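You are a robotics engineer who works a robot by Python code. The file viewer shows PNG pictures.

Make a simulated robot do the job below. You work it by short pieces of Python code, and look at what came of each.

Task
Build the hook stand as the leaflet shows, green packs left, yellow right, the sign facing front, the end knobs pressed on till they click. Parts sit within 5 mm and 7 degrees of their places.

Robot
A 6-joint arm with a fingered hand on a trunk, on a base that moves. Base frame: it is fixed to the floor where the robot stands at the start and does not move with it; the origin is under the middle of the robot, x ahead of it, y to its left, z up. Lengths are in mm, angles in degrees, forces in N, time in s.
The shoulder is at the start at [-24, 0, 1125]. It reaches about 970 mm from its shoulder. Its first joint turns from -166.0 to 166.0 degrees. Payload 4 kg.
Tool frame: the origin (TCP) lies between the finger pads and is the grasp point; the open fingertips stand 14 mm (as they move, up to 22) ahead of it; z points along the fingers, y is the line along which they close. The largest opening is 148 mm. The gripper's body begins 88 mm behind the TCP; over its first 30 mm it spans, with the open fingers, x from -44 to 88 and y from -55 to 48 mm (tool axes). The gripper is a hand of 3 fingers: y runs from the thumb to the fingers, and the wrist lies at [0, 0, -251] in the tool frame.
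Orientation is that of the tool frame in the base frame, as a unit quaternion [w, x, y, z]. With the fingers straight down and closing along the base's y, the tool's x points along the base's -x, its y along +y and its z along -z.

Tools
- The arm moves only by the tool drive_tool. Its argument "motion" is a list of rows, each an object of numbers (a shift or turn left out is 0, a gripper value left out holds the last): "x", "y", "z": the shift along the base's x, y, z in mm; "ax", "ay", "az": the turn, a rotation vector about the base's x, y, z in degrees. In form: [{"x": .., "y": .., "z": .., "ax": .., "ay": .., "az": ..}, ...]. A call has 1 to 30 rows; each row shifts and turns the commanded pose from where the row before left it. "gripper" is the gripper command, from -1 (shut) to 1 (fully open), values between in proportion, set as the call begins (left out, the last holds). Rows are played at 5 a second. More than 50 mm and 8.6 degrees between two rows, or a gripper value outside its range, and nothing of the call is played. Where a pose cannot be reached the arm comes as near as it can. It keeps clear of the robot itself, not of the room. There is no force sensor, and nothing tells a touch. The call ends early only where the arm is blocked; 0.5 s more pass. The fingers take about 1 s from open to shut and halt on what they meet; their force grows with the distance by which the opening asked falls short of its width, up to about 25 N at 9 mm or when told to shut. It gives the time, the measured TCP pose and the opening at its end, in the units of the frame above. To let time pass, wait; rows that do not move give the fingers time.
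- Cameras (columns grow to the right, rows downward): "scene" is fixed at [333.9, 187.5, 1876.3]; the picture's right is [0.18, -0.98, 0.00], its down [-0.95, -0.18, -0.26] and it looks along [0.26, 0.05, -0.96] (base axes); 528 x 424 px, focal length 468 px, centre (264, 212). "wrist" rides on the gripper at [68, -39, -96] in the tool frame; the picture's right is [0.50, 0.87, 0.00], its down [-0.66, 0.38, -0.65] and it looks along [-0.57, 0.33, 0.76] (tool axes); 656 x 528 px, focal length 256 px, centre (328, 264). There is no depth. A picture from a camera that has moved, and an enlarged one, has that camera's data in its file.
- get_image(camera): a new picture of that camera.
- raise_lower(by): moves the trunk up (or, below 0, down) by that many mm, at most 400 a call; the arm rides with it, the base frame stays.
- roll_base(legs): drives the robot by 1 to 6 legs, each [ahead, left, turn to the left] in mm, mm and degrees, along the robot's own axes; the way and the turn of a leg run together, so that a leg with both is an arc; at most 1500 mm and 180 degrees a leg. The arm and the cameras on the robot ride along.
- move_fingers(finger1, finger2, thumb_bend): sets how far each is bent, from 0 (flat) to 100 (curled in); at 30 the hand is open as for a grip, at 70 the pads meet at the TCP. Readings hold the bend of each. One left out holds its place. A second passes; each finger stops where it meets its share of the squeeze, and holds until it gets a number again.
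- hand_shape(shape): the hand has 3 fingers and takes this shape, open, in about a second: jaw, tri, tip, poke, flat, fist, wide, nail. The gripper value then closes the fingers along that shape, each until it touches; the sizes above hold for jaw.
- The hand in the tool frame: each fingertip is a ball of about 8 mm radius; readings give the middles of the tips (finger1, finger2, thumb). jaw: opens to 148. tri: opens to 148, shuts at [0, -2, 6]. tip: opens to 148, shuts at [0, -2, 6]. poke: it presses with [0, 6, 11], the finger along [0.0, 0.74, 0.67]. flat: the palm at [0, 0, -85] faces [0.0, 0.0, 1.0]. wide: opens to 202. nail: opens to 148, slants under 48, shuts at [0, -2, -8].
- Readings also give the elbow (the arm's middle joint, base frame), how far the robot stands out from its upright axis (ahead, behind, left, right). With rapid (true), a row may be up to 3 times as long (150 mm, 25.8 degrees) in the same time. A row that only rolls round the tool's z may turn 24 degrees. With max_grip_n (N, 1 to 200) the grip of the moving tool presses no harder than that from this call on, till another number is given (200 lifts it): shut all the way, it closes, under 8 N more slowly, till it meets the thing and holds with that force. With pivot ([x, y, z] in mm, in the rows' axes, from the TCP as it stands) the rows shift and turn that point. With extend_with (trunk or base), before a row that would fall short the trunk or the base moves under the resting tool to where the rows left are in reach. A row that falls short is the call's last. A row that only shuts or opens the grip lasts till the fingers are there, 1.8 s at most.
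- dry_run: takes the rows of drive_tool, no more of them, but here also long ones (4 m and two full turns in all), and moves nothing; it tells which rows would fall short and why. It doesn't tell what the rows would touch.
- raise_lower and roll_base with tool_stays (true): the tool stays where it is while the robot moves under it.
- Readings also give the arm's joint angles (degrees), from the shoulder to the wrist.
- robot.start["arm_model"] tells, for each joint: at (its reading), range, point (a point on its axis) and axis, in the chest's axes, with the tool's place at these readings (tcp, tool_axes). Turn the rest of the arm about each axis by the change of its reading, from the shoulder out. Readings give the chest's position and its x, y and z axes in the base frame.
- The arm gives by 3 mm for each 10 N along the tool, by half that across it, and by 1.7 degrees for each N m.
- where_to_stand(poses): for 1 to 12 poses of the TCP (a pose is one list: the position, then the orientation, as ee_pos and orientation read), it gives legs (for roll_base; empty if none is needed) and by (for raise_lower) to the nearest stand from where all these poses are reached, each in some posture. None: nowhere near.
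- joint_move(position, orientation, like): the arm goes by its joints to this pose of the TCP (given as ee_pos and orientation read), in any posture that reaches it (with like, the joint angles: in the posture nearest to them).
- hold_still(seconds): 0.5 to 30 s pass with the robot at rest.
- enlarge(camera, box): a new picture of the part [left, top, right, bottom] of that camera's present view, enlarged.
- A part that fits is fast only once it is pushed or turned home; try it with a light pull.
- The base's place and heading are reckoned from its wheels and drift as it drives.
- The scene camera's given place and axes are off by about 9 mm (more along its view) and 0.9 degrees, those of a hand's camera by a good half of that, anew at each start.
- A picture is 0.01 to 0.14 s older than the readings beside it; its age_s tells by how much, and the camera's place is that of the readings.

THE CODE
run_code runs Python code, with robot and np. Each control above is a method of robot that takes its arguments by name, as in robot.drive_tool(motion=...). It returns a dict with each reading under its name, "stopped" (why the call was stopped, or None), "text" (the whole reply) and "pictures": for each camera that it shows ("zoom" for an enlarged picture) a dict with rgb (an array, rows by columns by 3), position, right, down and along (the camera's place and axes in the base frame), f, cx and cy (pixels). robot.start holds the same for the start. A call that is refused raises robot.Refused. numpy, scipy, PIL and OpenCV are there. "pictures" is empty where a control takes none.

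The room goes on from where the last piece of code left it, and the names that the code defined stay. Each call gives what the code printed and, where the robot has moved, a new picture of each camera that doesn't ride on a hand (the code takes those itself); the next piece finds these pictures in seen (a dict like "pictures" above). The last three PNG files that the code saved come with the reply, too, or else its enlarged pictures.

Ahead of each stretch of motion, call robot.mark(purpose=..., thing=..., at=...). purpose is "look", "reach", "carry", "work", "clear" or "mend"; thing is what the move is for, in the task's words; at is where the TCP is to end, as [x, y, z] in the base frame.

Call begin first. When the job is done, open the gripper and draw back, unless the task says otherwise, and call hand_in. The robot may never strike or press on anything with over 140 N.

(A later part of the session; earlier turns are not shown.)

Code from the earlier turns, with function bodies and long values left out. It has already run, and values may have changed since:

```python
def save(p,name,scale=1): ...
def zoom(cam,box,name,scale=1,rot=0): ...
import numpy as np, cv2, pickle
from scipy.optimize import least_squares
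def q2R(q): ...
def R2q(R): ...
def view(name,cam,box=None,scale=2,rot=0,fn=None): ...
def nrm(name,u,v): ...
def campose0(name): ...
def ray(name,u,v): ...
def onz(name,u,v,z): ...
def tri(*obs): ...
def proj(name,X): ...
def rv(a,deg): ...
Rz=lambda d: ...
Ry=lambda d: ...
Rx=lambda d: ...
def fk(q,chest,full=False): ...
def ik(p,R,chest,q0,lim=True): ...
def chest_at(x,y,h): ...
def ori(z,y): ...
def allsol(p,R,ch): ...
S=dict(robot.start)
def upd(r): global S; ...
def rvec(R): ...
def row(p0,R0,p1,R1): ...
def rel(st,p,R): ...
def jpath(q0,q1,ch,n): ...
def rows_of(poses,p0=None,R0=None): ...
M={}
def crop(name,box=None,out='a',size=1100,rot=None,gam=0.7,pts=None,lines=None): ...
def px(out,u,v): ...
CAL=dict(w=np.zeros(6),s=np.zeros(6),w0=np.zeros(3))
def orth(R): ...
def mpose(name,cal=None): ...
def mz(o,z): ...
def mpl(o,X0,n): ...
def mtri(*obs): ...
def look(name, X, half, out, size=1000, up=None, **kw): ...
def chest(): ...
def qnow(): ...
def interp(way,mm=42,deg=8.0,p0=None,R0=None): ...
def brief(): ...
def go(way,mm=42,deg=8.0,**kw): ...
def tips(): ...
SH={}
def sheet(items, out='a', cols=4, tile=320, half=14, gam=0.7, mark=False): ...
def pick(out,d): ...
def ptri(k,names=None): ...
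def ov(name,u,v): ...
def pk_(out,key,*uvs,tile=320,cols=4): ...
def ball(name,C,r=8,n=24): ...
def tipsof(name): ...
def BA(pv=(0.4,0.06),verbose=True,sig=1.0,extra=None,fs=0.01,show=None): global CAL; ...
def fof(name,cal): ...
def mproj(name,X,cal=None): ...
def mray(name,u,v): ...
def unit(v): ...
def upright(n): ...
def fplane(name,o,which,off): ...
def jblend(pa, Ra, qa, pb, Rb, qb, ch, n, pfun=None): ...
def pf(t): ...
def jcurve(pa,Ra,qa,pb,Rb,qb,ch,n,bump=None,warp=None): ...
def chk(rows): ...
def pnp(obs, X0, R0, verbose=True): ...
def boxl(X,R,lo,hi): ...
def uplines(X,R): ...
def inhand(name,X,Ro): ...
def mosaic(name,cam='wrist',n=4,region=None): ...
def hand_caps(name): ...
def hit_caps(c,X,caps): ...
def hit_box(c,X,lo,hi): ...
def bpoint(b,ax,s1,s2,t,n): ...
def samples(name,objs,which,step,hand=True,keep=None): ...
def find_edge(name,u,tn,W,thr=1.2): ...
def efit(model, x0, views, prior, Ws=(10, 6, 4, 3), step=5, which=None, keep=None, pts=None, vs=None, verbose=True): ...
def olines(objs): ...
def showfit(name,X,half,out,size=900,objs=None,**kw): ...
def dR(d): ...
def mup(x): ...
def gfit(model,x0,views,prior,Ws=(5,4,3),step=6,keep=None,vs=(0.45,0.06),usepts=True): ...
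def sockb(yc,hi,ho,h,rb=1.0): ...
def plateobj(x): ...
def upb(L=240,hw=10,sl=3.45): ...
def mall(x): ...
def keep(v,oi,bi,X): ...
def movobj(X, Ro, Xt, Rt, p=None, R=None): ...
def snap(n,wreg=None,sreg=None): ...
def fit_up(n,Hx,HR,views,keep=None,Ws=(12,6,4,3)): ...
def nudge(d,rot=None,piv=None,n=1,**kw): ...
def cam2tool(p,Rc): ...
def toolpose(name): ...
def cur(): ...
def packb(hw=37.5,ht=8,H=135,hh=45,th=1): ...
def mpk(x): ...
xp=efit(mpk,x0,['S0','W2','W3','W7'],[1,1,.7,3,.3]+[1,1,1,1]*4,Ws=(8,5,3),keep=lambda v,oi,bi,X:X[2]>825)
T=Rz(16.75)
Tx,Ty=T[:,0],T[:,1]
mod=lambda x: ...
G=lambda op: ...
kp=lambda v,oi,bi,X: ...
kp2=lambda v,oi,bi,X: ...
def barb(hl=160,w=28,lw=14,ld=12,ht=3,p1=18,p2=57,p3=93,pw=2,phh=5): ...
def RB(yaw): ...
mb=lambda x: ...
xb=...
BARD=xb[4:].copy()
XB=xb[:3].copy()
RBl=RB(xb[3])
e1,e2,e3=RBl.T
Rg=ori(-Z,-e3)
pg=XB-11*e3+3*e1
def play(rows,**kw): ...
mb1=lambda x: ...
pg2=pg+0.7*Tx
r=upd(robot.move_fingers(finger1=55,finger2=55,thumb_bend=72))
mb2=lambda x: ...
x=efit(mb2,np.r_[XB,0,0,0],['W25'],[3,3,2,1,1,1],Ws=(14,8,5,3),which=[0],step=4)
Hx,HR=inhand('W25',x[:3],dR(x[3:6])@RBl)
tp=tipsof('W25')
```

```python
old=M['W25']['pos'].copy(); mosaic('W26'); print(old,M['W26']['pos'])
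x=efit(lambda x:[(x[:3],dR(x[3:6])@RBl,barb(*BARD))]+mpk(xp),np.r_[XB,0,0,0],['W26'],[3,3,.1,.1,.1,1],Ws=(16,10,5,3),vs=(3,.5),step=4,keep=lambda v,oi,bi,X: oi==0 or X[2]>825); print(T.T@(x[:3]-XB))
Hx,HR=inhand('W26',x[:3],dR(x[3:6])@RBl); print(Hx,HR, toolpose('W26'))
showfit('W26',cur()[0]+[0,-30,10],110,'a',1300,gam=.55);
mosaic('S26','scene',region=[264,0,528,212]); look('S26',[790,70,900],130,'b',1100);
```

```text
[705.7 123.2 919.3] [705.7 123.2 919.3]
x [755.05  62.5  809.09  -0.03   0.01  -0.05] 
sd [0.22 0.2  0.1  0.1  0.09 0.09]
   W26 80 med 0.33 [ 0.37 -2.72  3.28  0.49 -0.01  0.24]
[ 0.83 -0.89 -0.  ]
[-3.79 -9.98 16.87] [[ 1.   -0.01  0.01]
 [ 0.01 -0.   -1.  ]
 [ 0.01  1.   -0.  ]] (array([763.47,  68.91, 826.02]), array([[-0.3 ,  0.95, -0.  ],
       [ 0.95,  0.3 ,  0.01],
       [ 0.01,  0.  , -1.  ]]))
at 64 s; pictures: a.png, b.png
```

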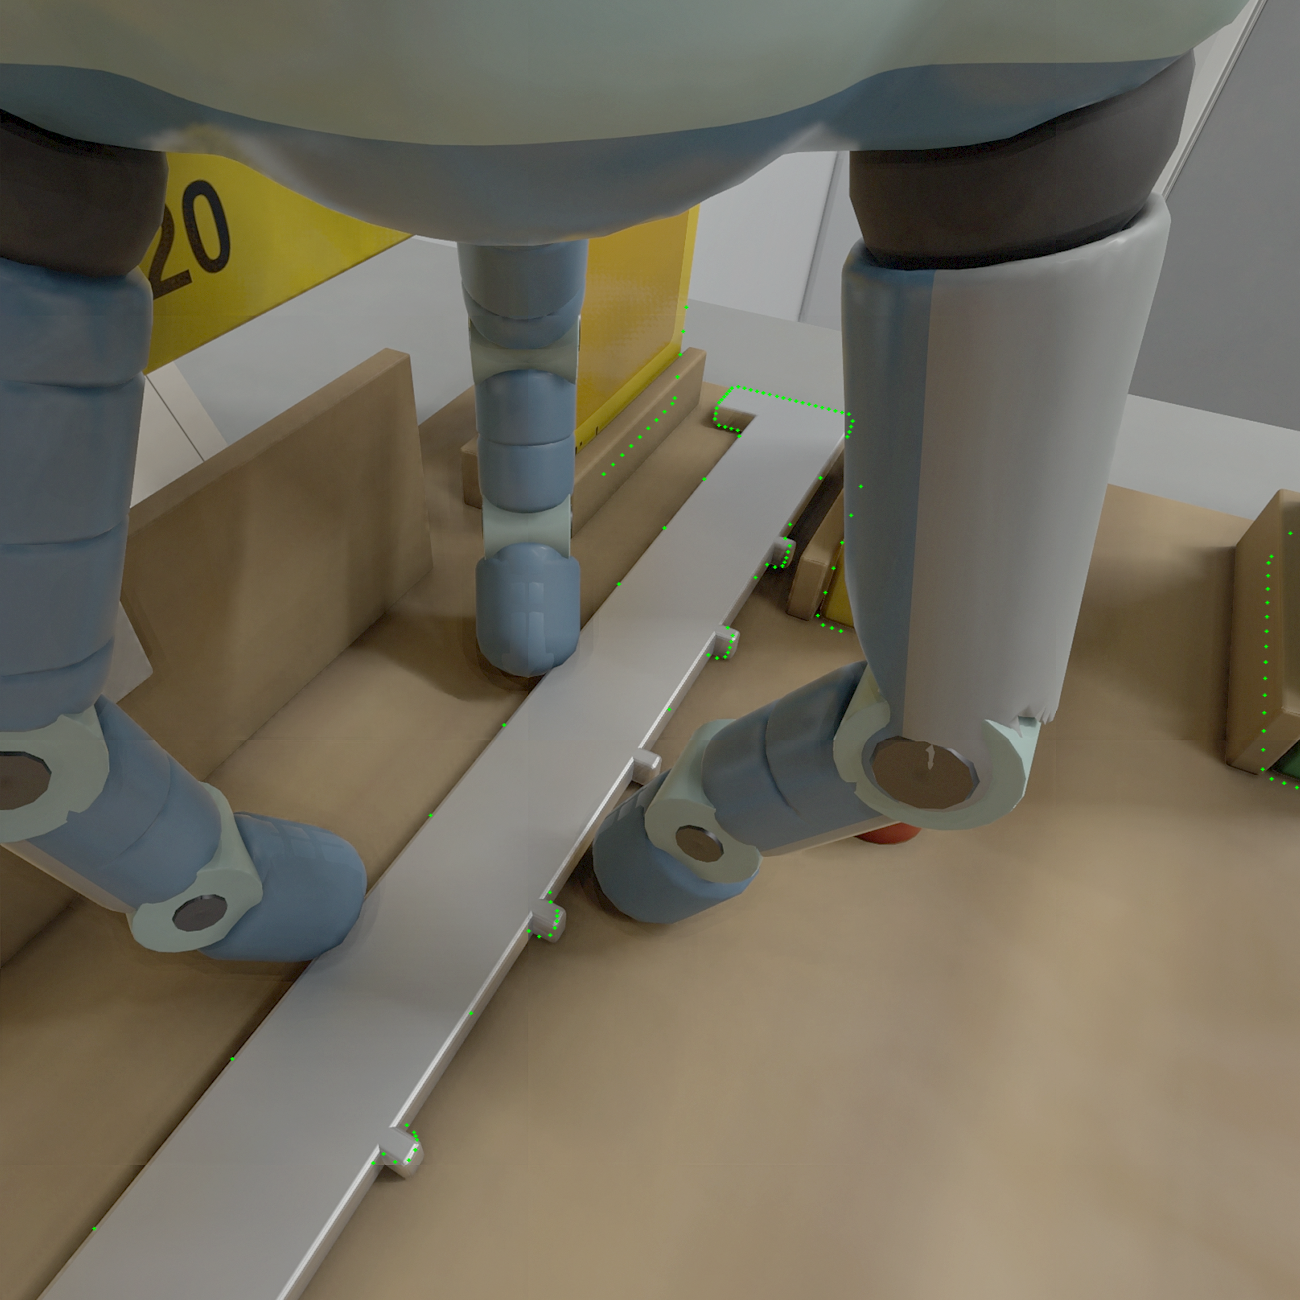

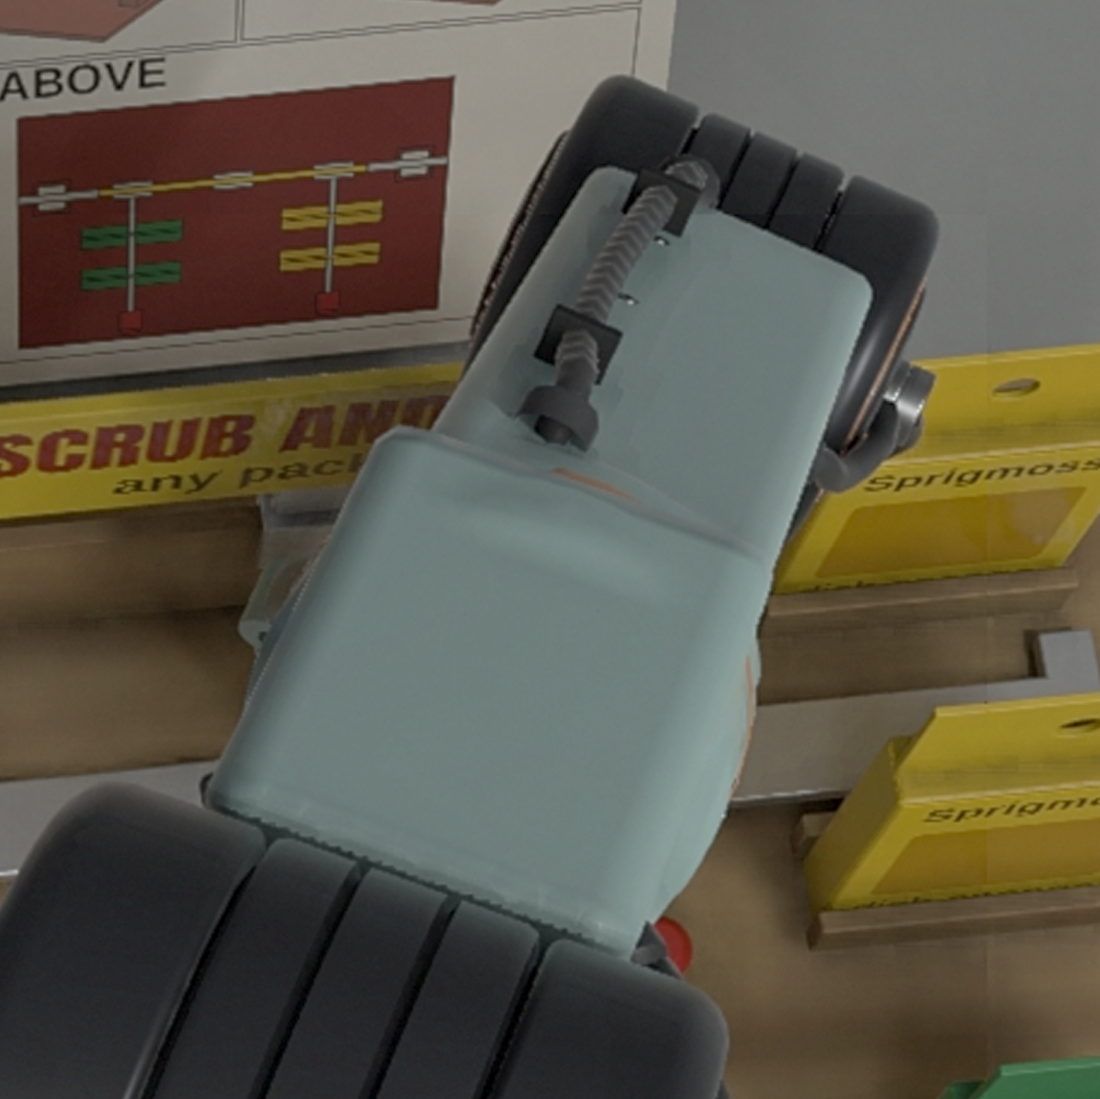

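```python
CAL.pop('W26',None)
pe=[93.57,57.43,18.28,-18.28,-57.43,-93.57]
it=[(str(s),'W26',XB+s*e1+2*e3,9) for s in pe[1:]]+[('end','W26',XB-155*e1-20*e3,30),('rail','W26',T@[810.7,-206.7,855.8],20)]
sheet(it,'a',cols=3,tile=400,gam=.55,mark=False)
it=[(str(s),'W24',XB+s*e1+2*e3,9) for s in pe[1:]]+[('end','W24',XB-155*e1-20*e3,30),('rail','W24',T@[810.7,-206.7,855.8],20)]
sheet(it,'b',cols=3,tile=400,gam=.55,mark=False)
```

```text
at 64 s; pictures: a.png, b.png
```

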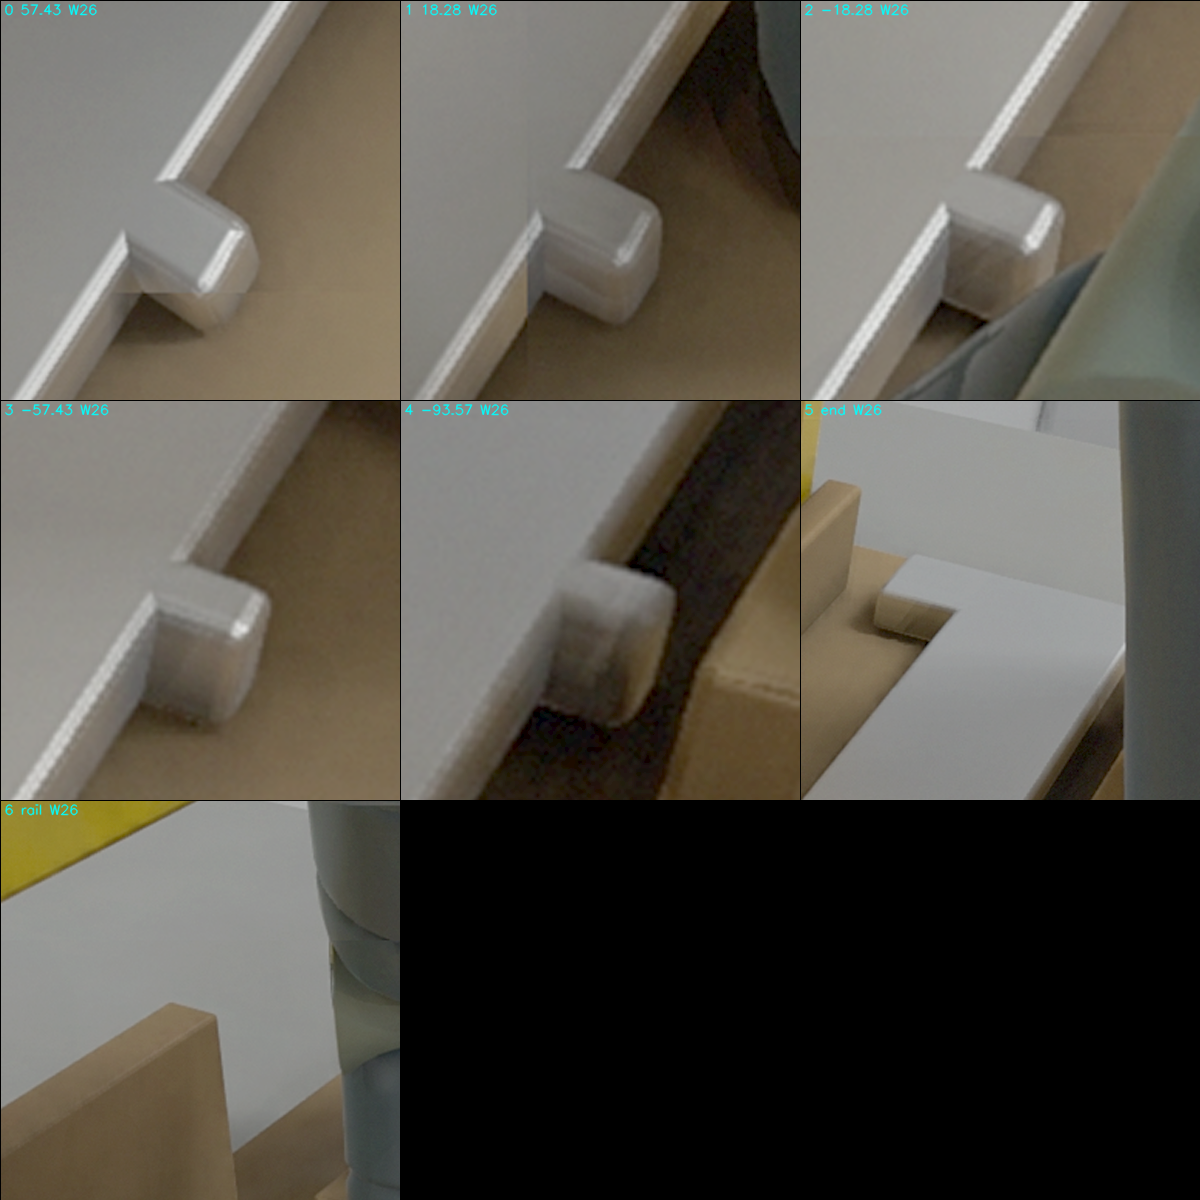

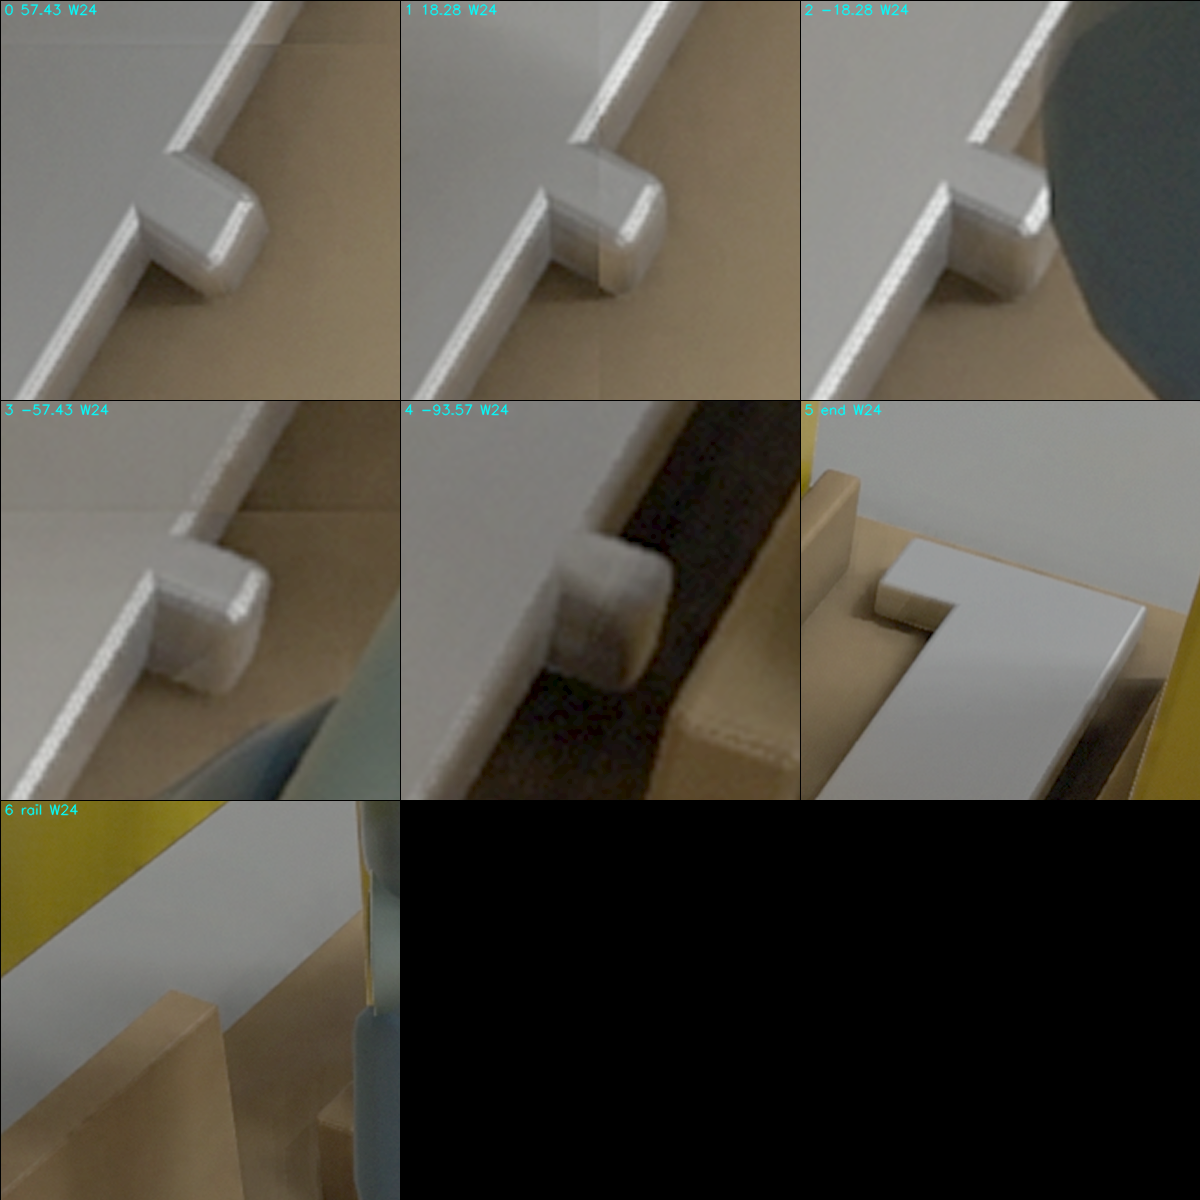

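```python
def spx(out,u,v,tile=400):
    for k,name,(_,L,t),x0,y0 in SH[out]:
        if x0<=u<x0+tile and y0<=v<y0+tile: q=L@[u-x0,v-y0]+t; return (name,q[0],q[1])
pa_=[(125,231),(203,289),(536,209),(620,260),(946,204),(1030,244),(152,591),(236,631),(961,609),(877,595),(917,555)]
pb_=[(134,205),(214,260),(543,188),(620,239),(946,182),(1026,231),(150,569),(230,616),(956,604),(877,582),(916,538)]
mp=[RBl.T@(mz(spx('b',*q),812.1)-XB) for q in pb_]; print(np.array(mp))
ob=[(m,spx('a',*q)) for m,q in zip(mp,pa_)]
f=lambda x: np.concatenate([mproj('W26',XB+x[:3]+Rz(x[3])@RBl@m)-o[1:] for m,o in ob])
s=least_squares(f,np.zeros(4)); print(T.T@s.x[:3],s.x[3],s.fun.round(1))
print(inhand('W26',XB+s.x[:3],Rz(s.x[3])@RBl))
print(mtri(spx('a',215,1016),spx('b',216,1005)),mtri(spx('a',171,1002),spx('b',172,990)))
```

```text
[[  59.37   -3.      0.25]
 [  59.37   -3.      4.54]
 [  20.14   -3.      0.2 ]
 [  20.45   -3.      4.3 ]
 [ -16.15   -3.      0.17]
 [ -15.65   -3.      4.35]
 [ -55.47   -3.      0.01]
 [ -54.71   -3.      4.15]
 [-146.37   -3.    -24.15]
 [-145.8    -3.    -36.41]
 [-159.47   -3.    -35.8 ]]
[-0.44  1.11 -0.86] -0.15965938317212894 [ 0.  -0.  -0.6  1.6 -1.2 -1.2  1.1 -0.1  0.  -0.6  0.8 -2.  -0.2 -0.4  0.4 -0.9  1.1  0.2 -1.4  3.3  0.1  1.2]
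(array([ -3.43, -11.09,  14.95]), array([[ 1.  , -0.  ,  0.01],
       [ 0.01,  0.  , -1.  ],
       [ 0.  ,  1.  ,  0.  ]]))
(array([838.31,  32.39, 852.41]), [0.07, 0.07]) (array([842.63,  34.69, 853.14]), [0.09, 0.09])
at 64 s; pictures: none, as the robot has not moved
```

```python
robot.mark(purpose='reach',thing='crossbar',at=[764,69,823])
play([dict(z=2.8),{}]); print(S['fingertips'],S['bend'],S['chest position'])
mosaic('W27'); look('W27',cur()[0]+[0,0,-8],45,'a',1100,gam=.55);
```

```text
t 64.7 p [764.57  69.44 823.52] z [0.004, 0.004, -1.0] y [0.954, 0.301, 0.005] gap 33.7 q [ 28.   51.   77.5   5.4  44.8 -32.7] stop None
[[31.1, 18.0, 5.6], [-32.9, 18.5, 5.7], [-0.4, -19.3, 6.6]] [55.0, 54.0, 66.0] [140.2, 185.4, 1129.9]
at 65 s; pictures: scene, a.png
```

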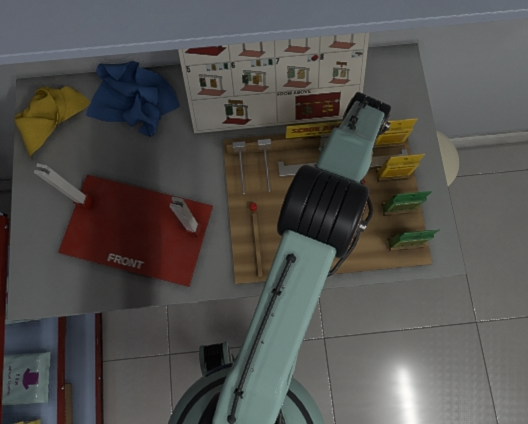

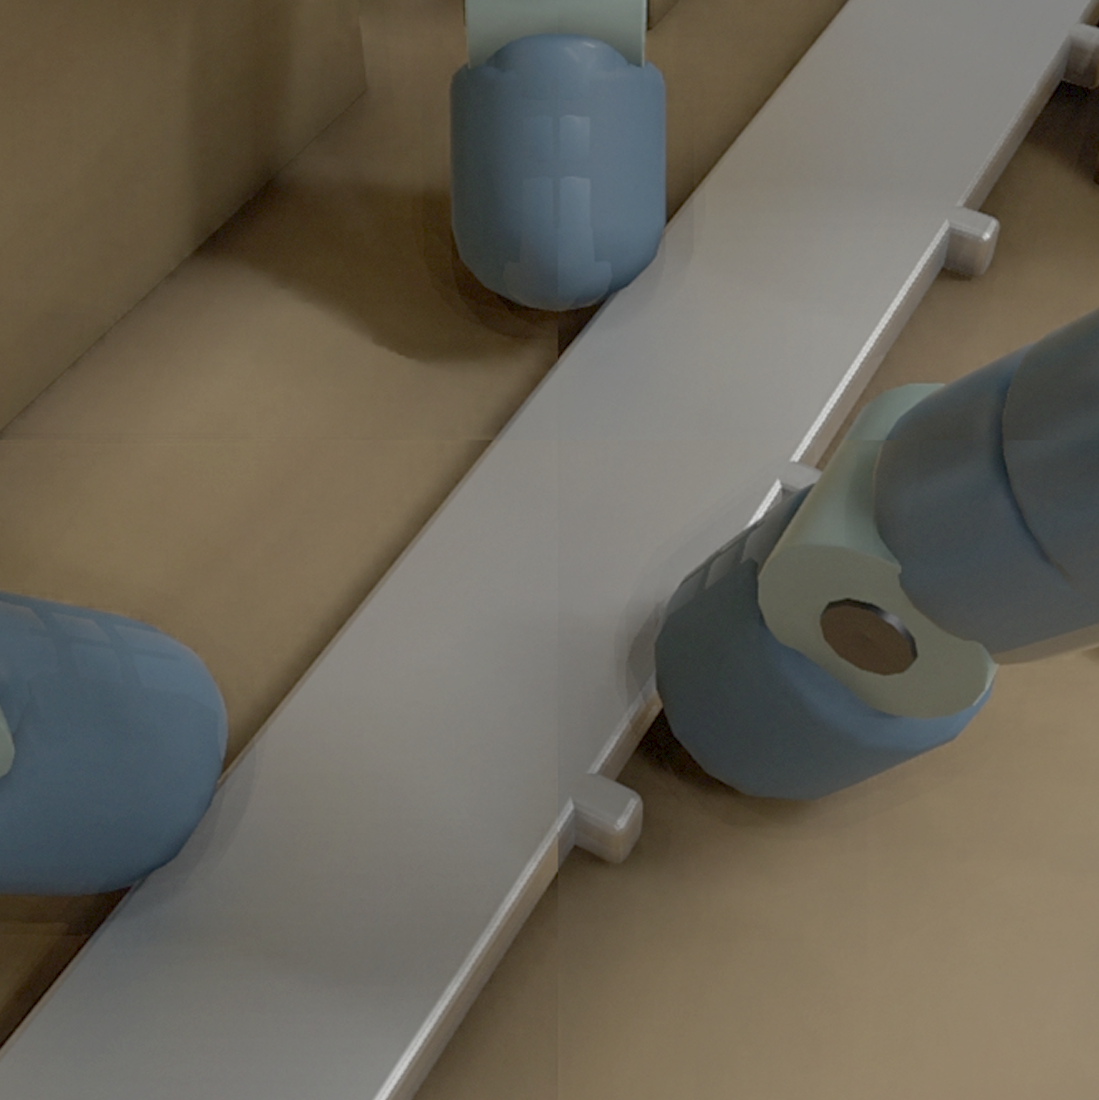

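```python
robot.mark(purpose='carry',thing='crossbar',at=[540,524,1040])
play([dict(z=3),dict(z=3),dict(z=4)]); print(S['fingertips'],S['bend'],S['chest position'])
mosaic('W28'); look('W28',cur()[0]+[0,0,-8],45,'a',1100,gam=.55);
```

```text
t 65.8 p [763.04  69.99 832.8 ] z [0.003, 0.005, -1.0] y [0.955, 0.297, 0.005] gap 29.7 q [ 28.1  49.9  77.9   5.5  45.4 -32.7] stop None
[[31.1, 18.0, 5.6], [-32.9, 18.5, 5.7], [0.0, -12.2, 7.8]] [55.0, 54.0, 69.0] [140.6, 185.4, 1129.9]
at 66 s; pictures: scene, a.png
```

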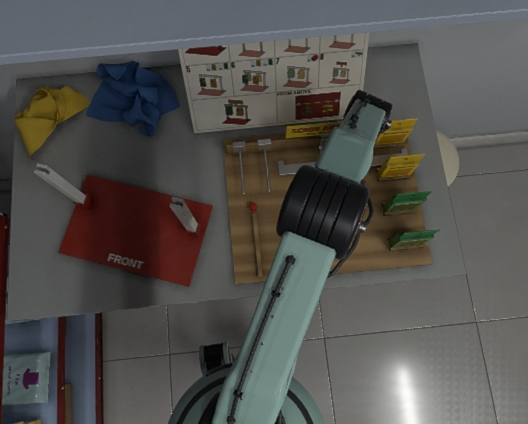

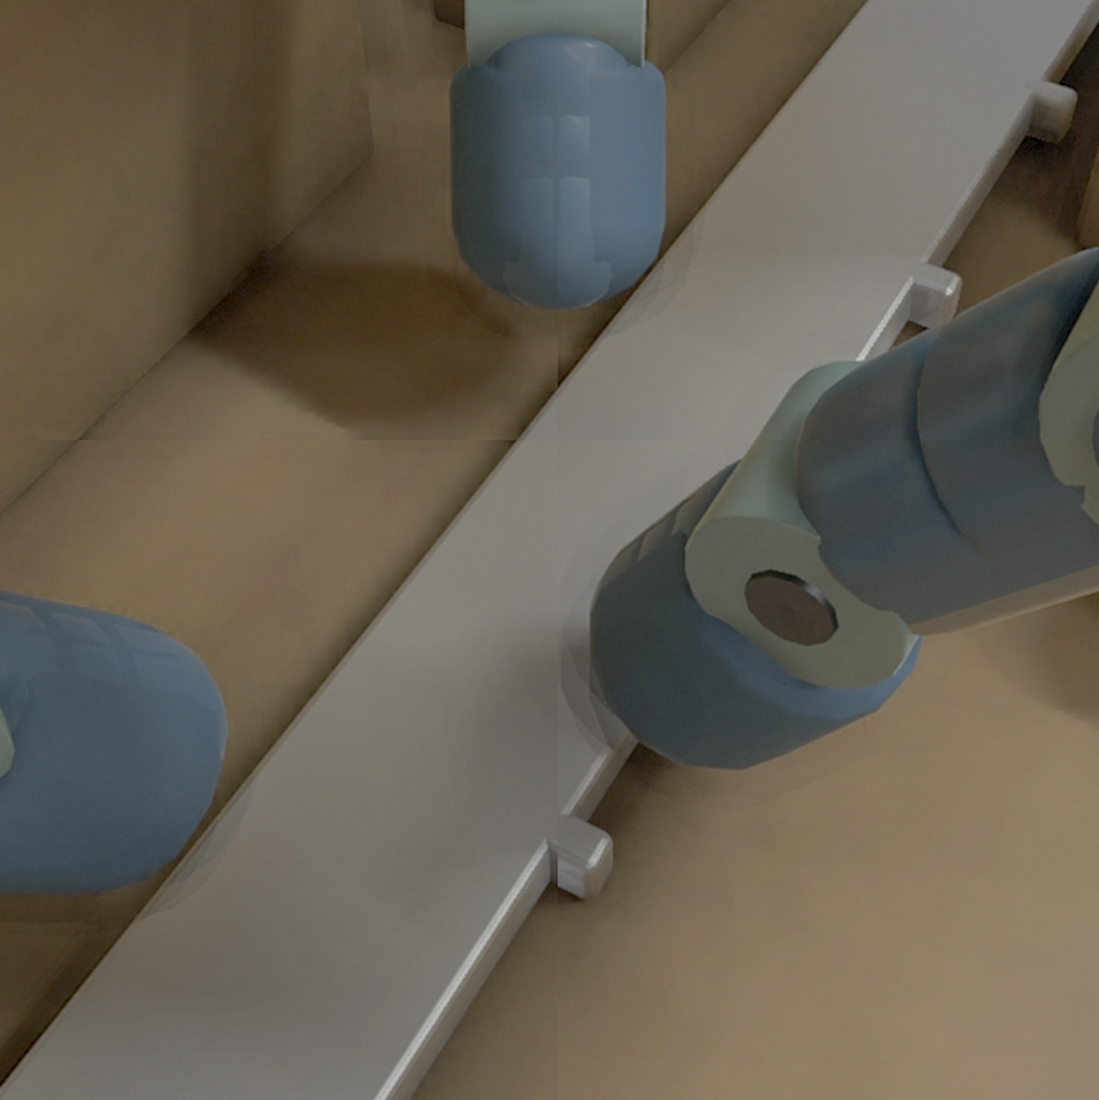

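```python
robot.mark(purpose='mend',thing='crossbar',at=[764,67,823])
go([(pg+[0,0,32]+11*Ty-6*Tx,Rg)],mm=25)
r=upd(robot.hand_shape(shape='nail')); print(r['text'])
go([(pg+[0,0,26]+2*Tx,Rg)],mm=5,gripper=G(47)); print(S['text'])
mosaic('W29'); crop('W29',None,'a',1300); tp=tipsof('W29')
look('W29',cur()[0]+[0,0,0],50,'b',1300,gam=.55,lines=sum([ball('W29',t) for t in tp],[]));
```

```text
t 66.5 p [756.08  78.97 850.48] z [-0.002, -0.005, -1.0] y [0.957, 0.289, -0.003] gap 29.7 q [ 27.3  46.8  80.9   4.4  45.6 -30.6] stop None
time: 67.4
ee_pos: [755.5, 78.8, 852.0]
orientation: [0.0, 0.596, 0.803, -0.003]
finger_gap: 146.9
shape: nail
bend: [31.0, 31.0, 31.0]
fingertips: [[70.2, 40.1, 6.5], [-70.8, 39.7, 6.9], [0.3, -79.9, 6.4]]
joint angles: [27.3, 46.8, 0.0, 80.8, 4.4, 45.9, -30.7]
elbow: [488.6, 145.6, 1315.8]
trunk travel left (down, up): [-275.0, 42.0]
robot x, y, heading: [197.1, 199.3, 16.5]
stands out: [566.0, 278.0, 342.0, 357.0]
chest position: [140.6, 185.3, 1129.9]
chest axes: [[0.9513, 0.2786, -0.1322], [-0.2811, 0.9597, 0.0], [0.1269, 0.0372, 0.9912]]
t 68.5 p [765.5   69.37 846.44] z [-0.003, -0.004, -1.0] y [0.955, 0.298, -0.004] gap 96.7 q [ 27.9  49.   77.3   4.4  47.2 -31.7] stop None
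time: 68.5
ee_pos: [765.8, 69.2, 845.5]
orientation: [0.0, 0.593, 0.806, -0.003]
finger_gap: 96.7
shape: nail
bend: [48.0, 46.0, 41.0]
fingertips: [[42.7, 24.8, 7.0], [-44.5, 25.8, 6.4], [-0.2, -57.8, 7.0]]
joint angles: [27.9, 49.0, 0.0, 77.3, 4.4, 47.2, -31.7]
elbow: [496.2, 139.0, 1302.2]
joints allow a turn about the tool's z of: [200.0, -140.0]
trunk travel left (down, up): [-275.0, 42.0]
robot x, y, heading: [197.1, 199.3, 16.5]
stands out: [574.0, 278.0, 342.0, 359.0]
chest position: [140.6, 185.4, 1129.9]
chest axes: [[0.9513, 0.2786, -0.1322], [-0.2811, 0.9597, 0.0], [0.1269, 0.0372, 0.9912]]
at 69 s; pictures: scene, a.png, b.png
```

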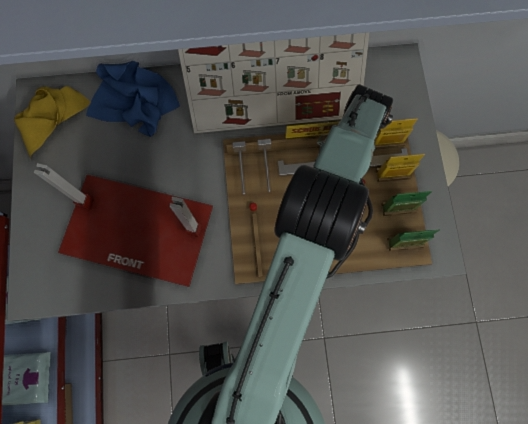

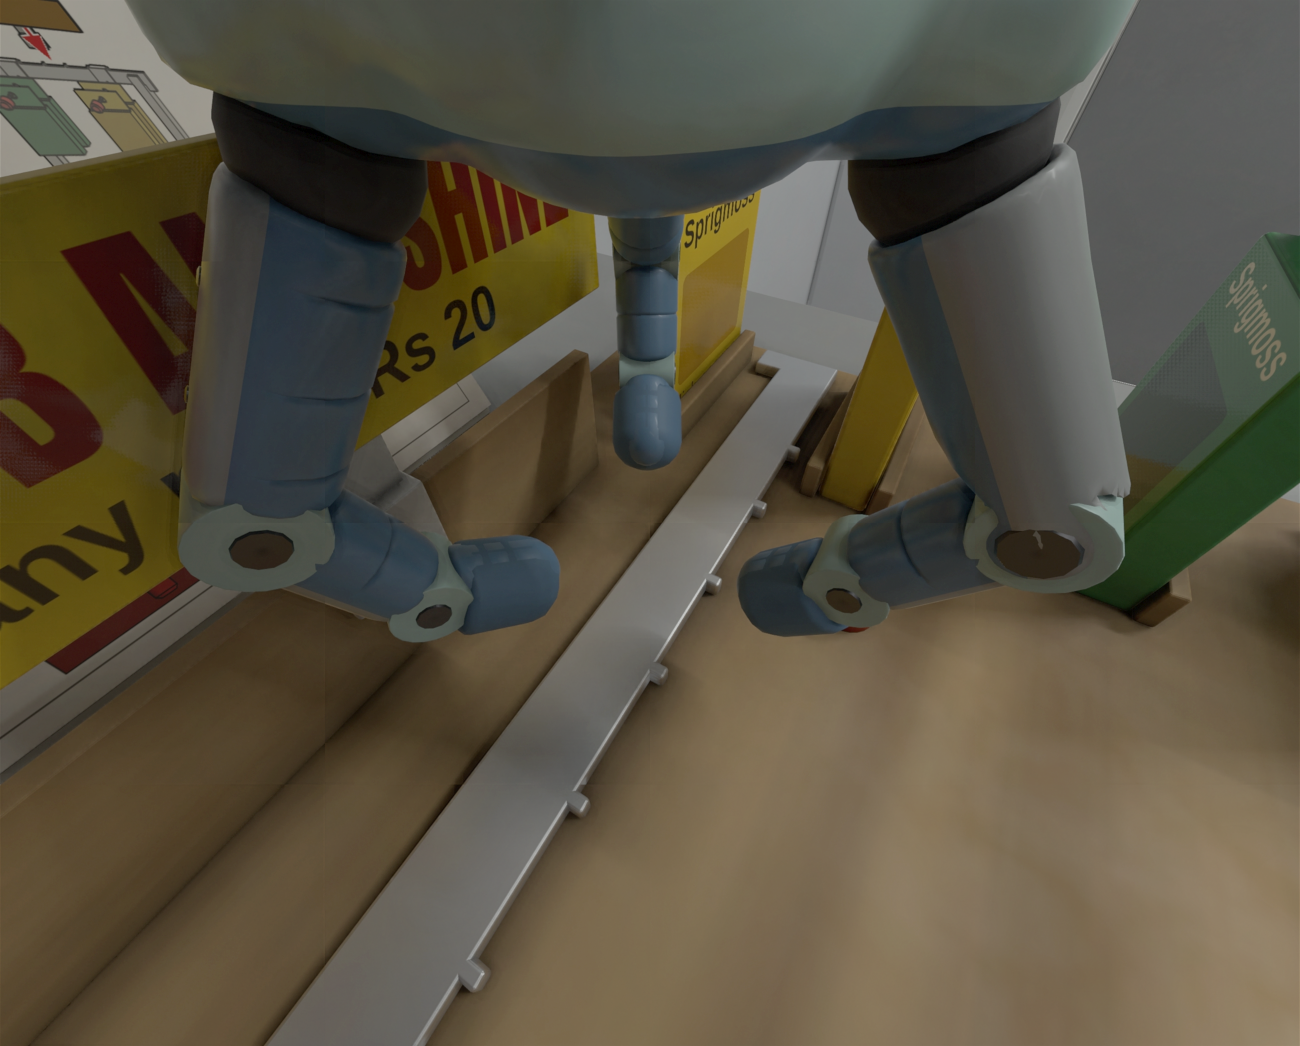

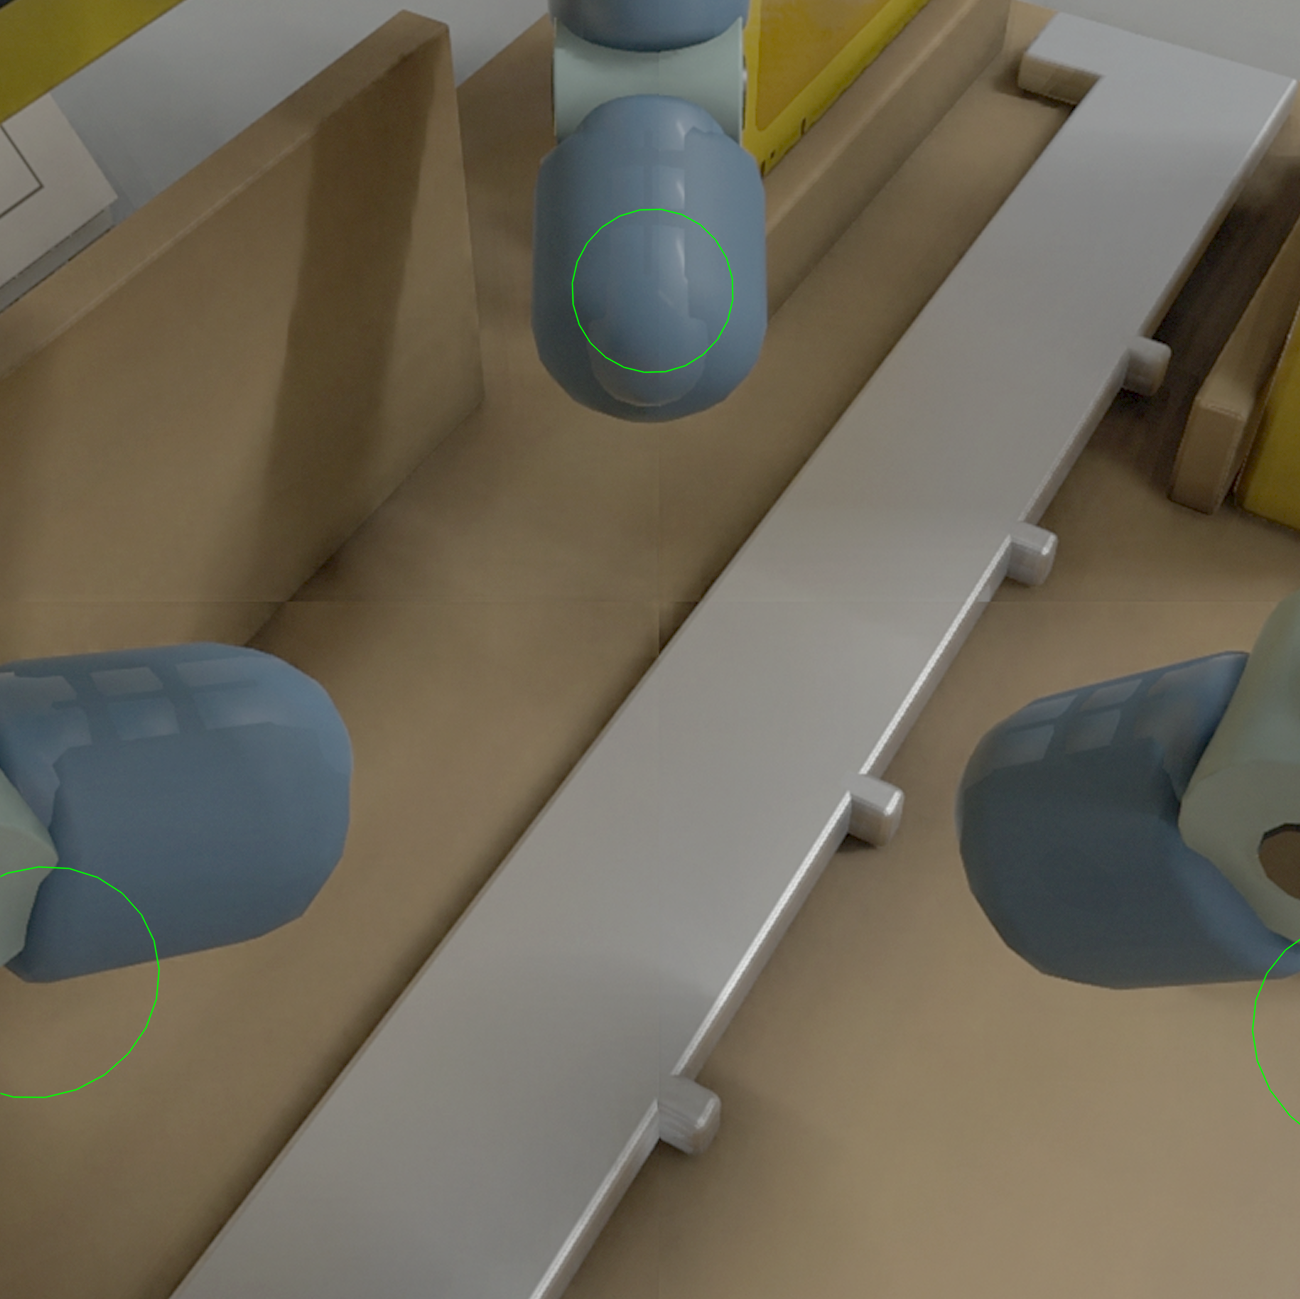

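```python
r=upd(robot.hold_still(seconds=0.5)); print(S['fingertips'],S['bend'],S['finger_gap'])
mosaic('W30'); tp=tipsof('W30')
for wch,u,v,off in [(0,262,549,10),(0,433,616,8),(2,1038,554,10),(2,843,600,8)]: print(wch,fplane('W30',ov('W30',u,v),wch,off))
for nm,pts in dict(W25=[(0,327,547,10),(0,447,629,8),(2,894,545,10),(2,754,586,8)]).items():
    for wch,u,v,off in pts: print(nm,wch,fplane(nm,ov(nm,u,v),wch,off))
look('W30',cur()[0]+[0,0,0],50,'b',1300,gam=.55,lines=sum([ball('W30',t) for t in tp],[]));
```

```text
[[23.0, 13.7, -9.2], [-23.0, 13.9, -10.3], [0.3, -29.3, -6.4]] [65.0, 65.0, 51.0] 45.7
0 [ 66.11 -47.92]
0 [ 52.56 -16.  ]
2 [ 67.71 -47.94]
2 [ 48.75 -18.93]
W25 0 [ 59.46 -44.19]
W25 0 [ 51.62 -10.09]
W25 2 [ 51.54 -39.78]
W25 2 [ 31.59 -11.03]
at 70 s; pictures: scene, b.png
```

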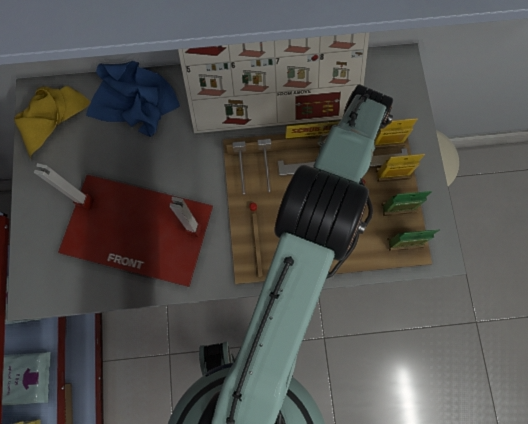

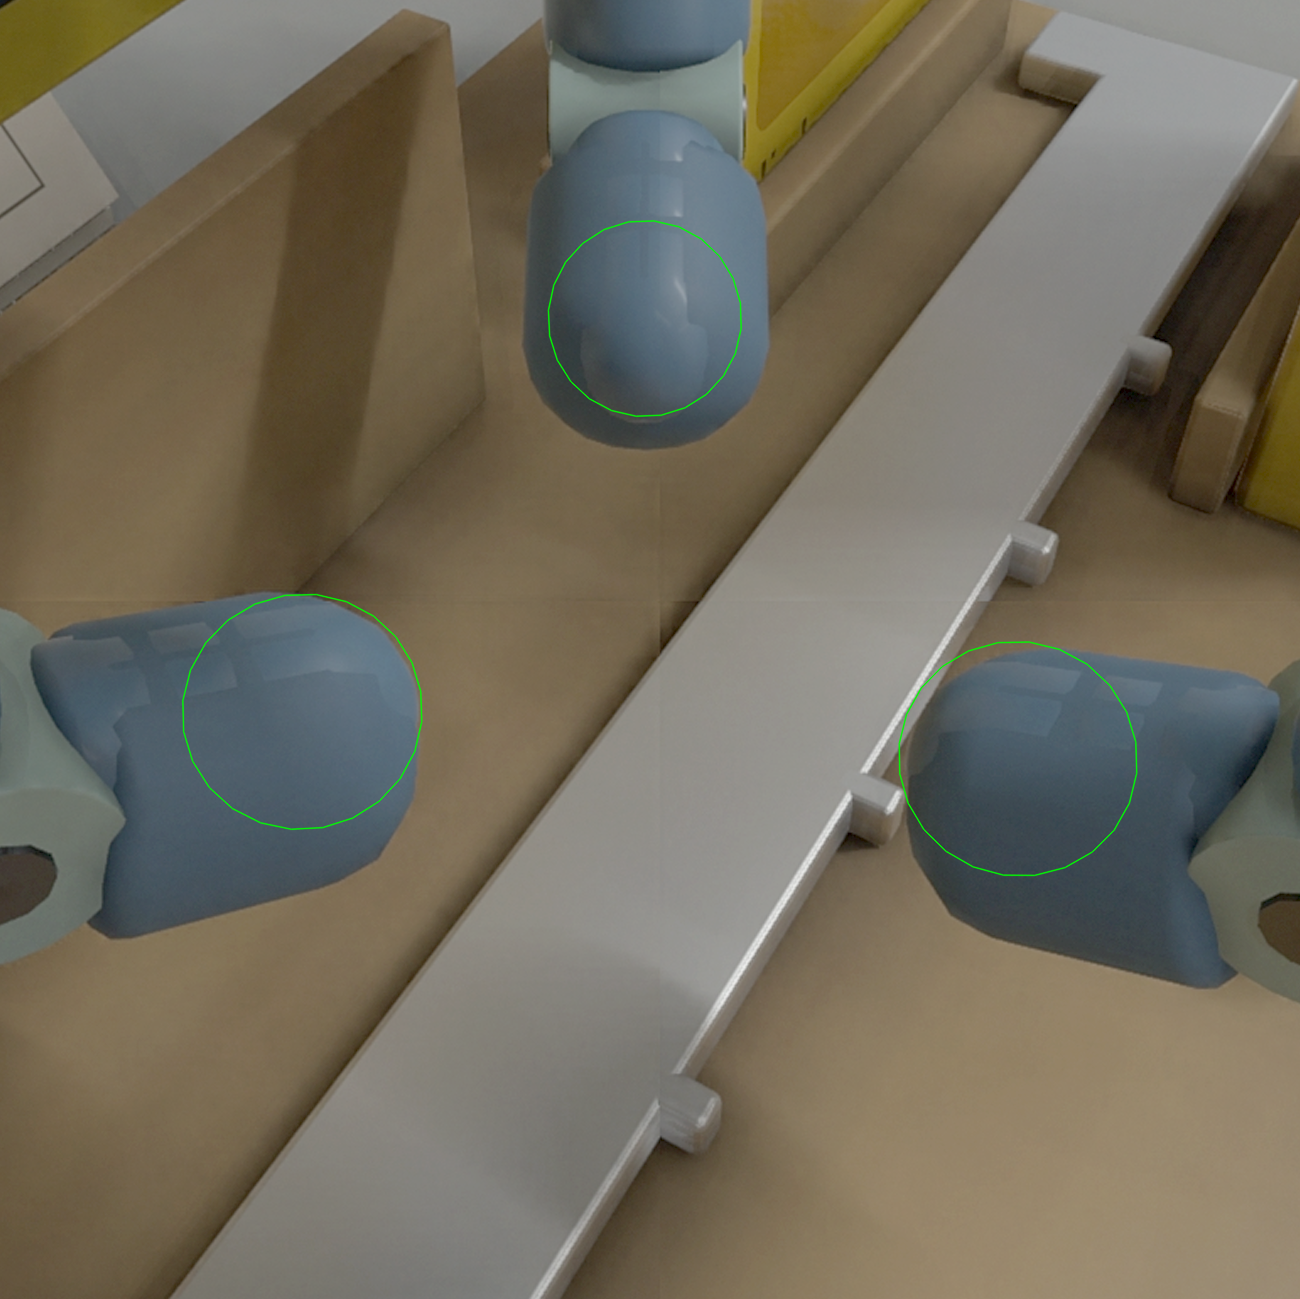

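```python
pn=XB+3*e1-17*e3; pn[2]=828; print(T.T@pn)
rows=rows_of(interp([(pn,Rg)],mm=6))+[{},{}]
play(rows,gripper=G(54)); print(S['fingertips'],S['bend'],S['finger_gap'])
mosaic('W31'); tp=tipsof('W31')
look('W31',cur()[0]+[0,0,0],50,'b',1300,gam=.55,lines=sum([ball('W31',t) for t in tp],[])); crop('W31',None,'a',1300);
```

```text
[ 757.17 -153.76  828.  ]
t 71.2 p [770.78  71.99 825.49] z [0.005, 0.005, -1.0] y [0.955, 0.298, 0.006] gap 51.5 q [ 27.9  51.3  76.2   5.4  45.8 -32.4] stop None
[[30.0, 17.4, -4.7], [-29.9, 17.0, -4.5], [0.5, -34.2, -6.3]] [58.0, 58.0, 43.0] 51.5
at 71 s; pictures: scene, b.png, a.png
```

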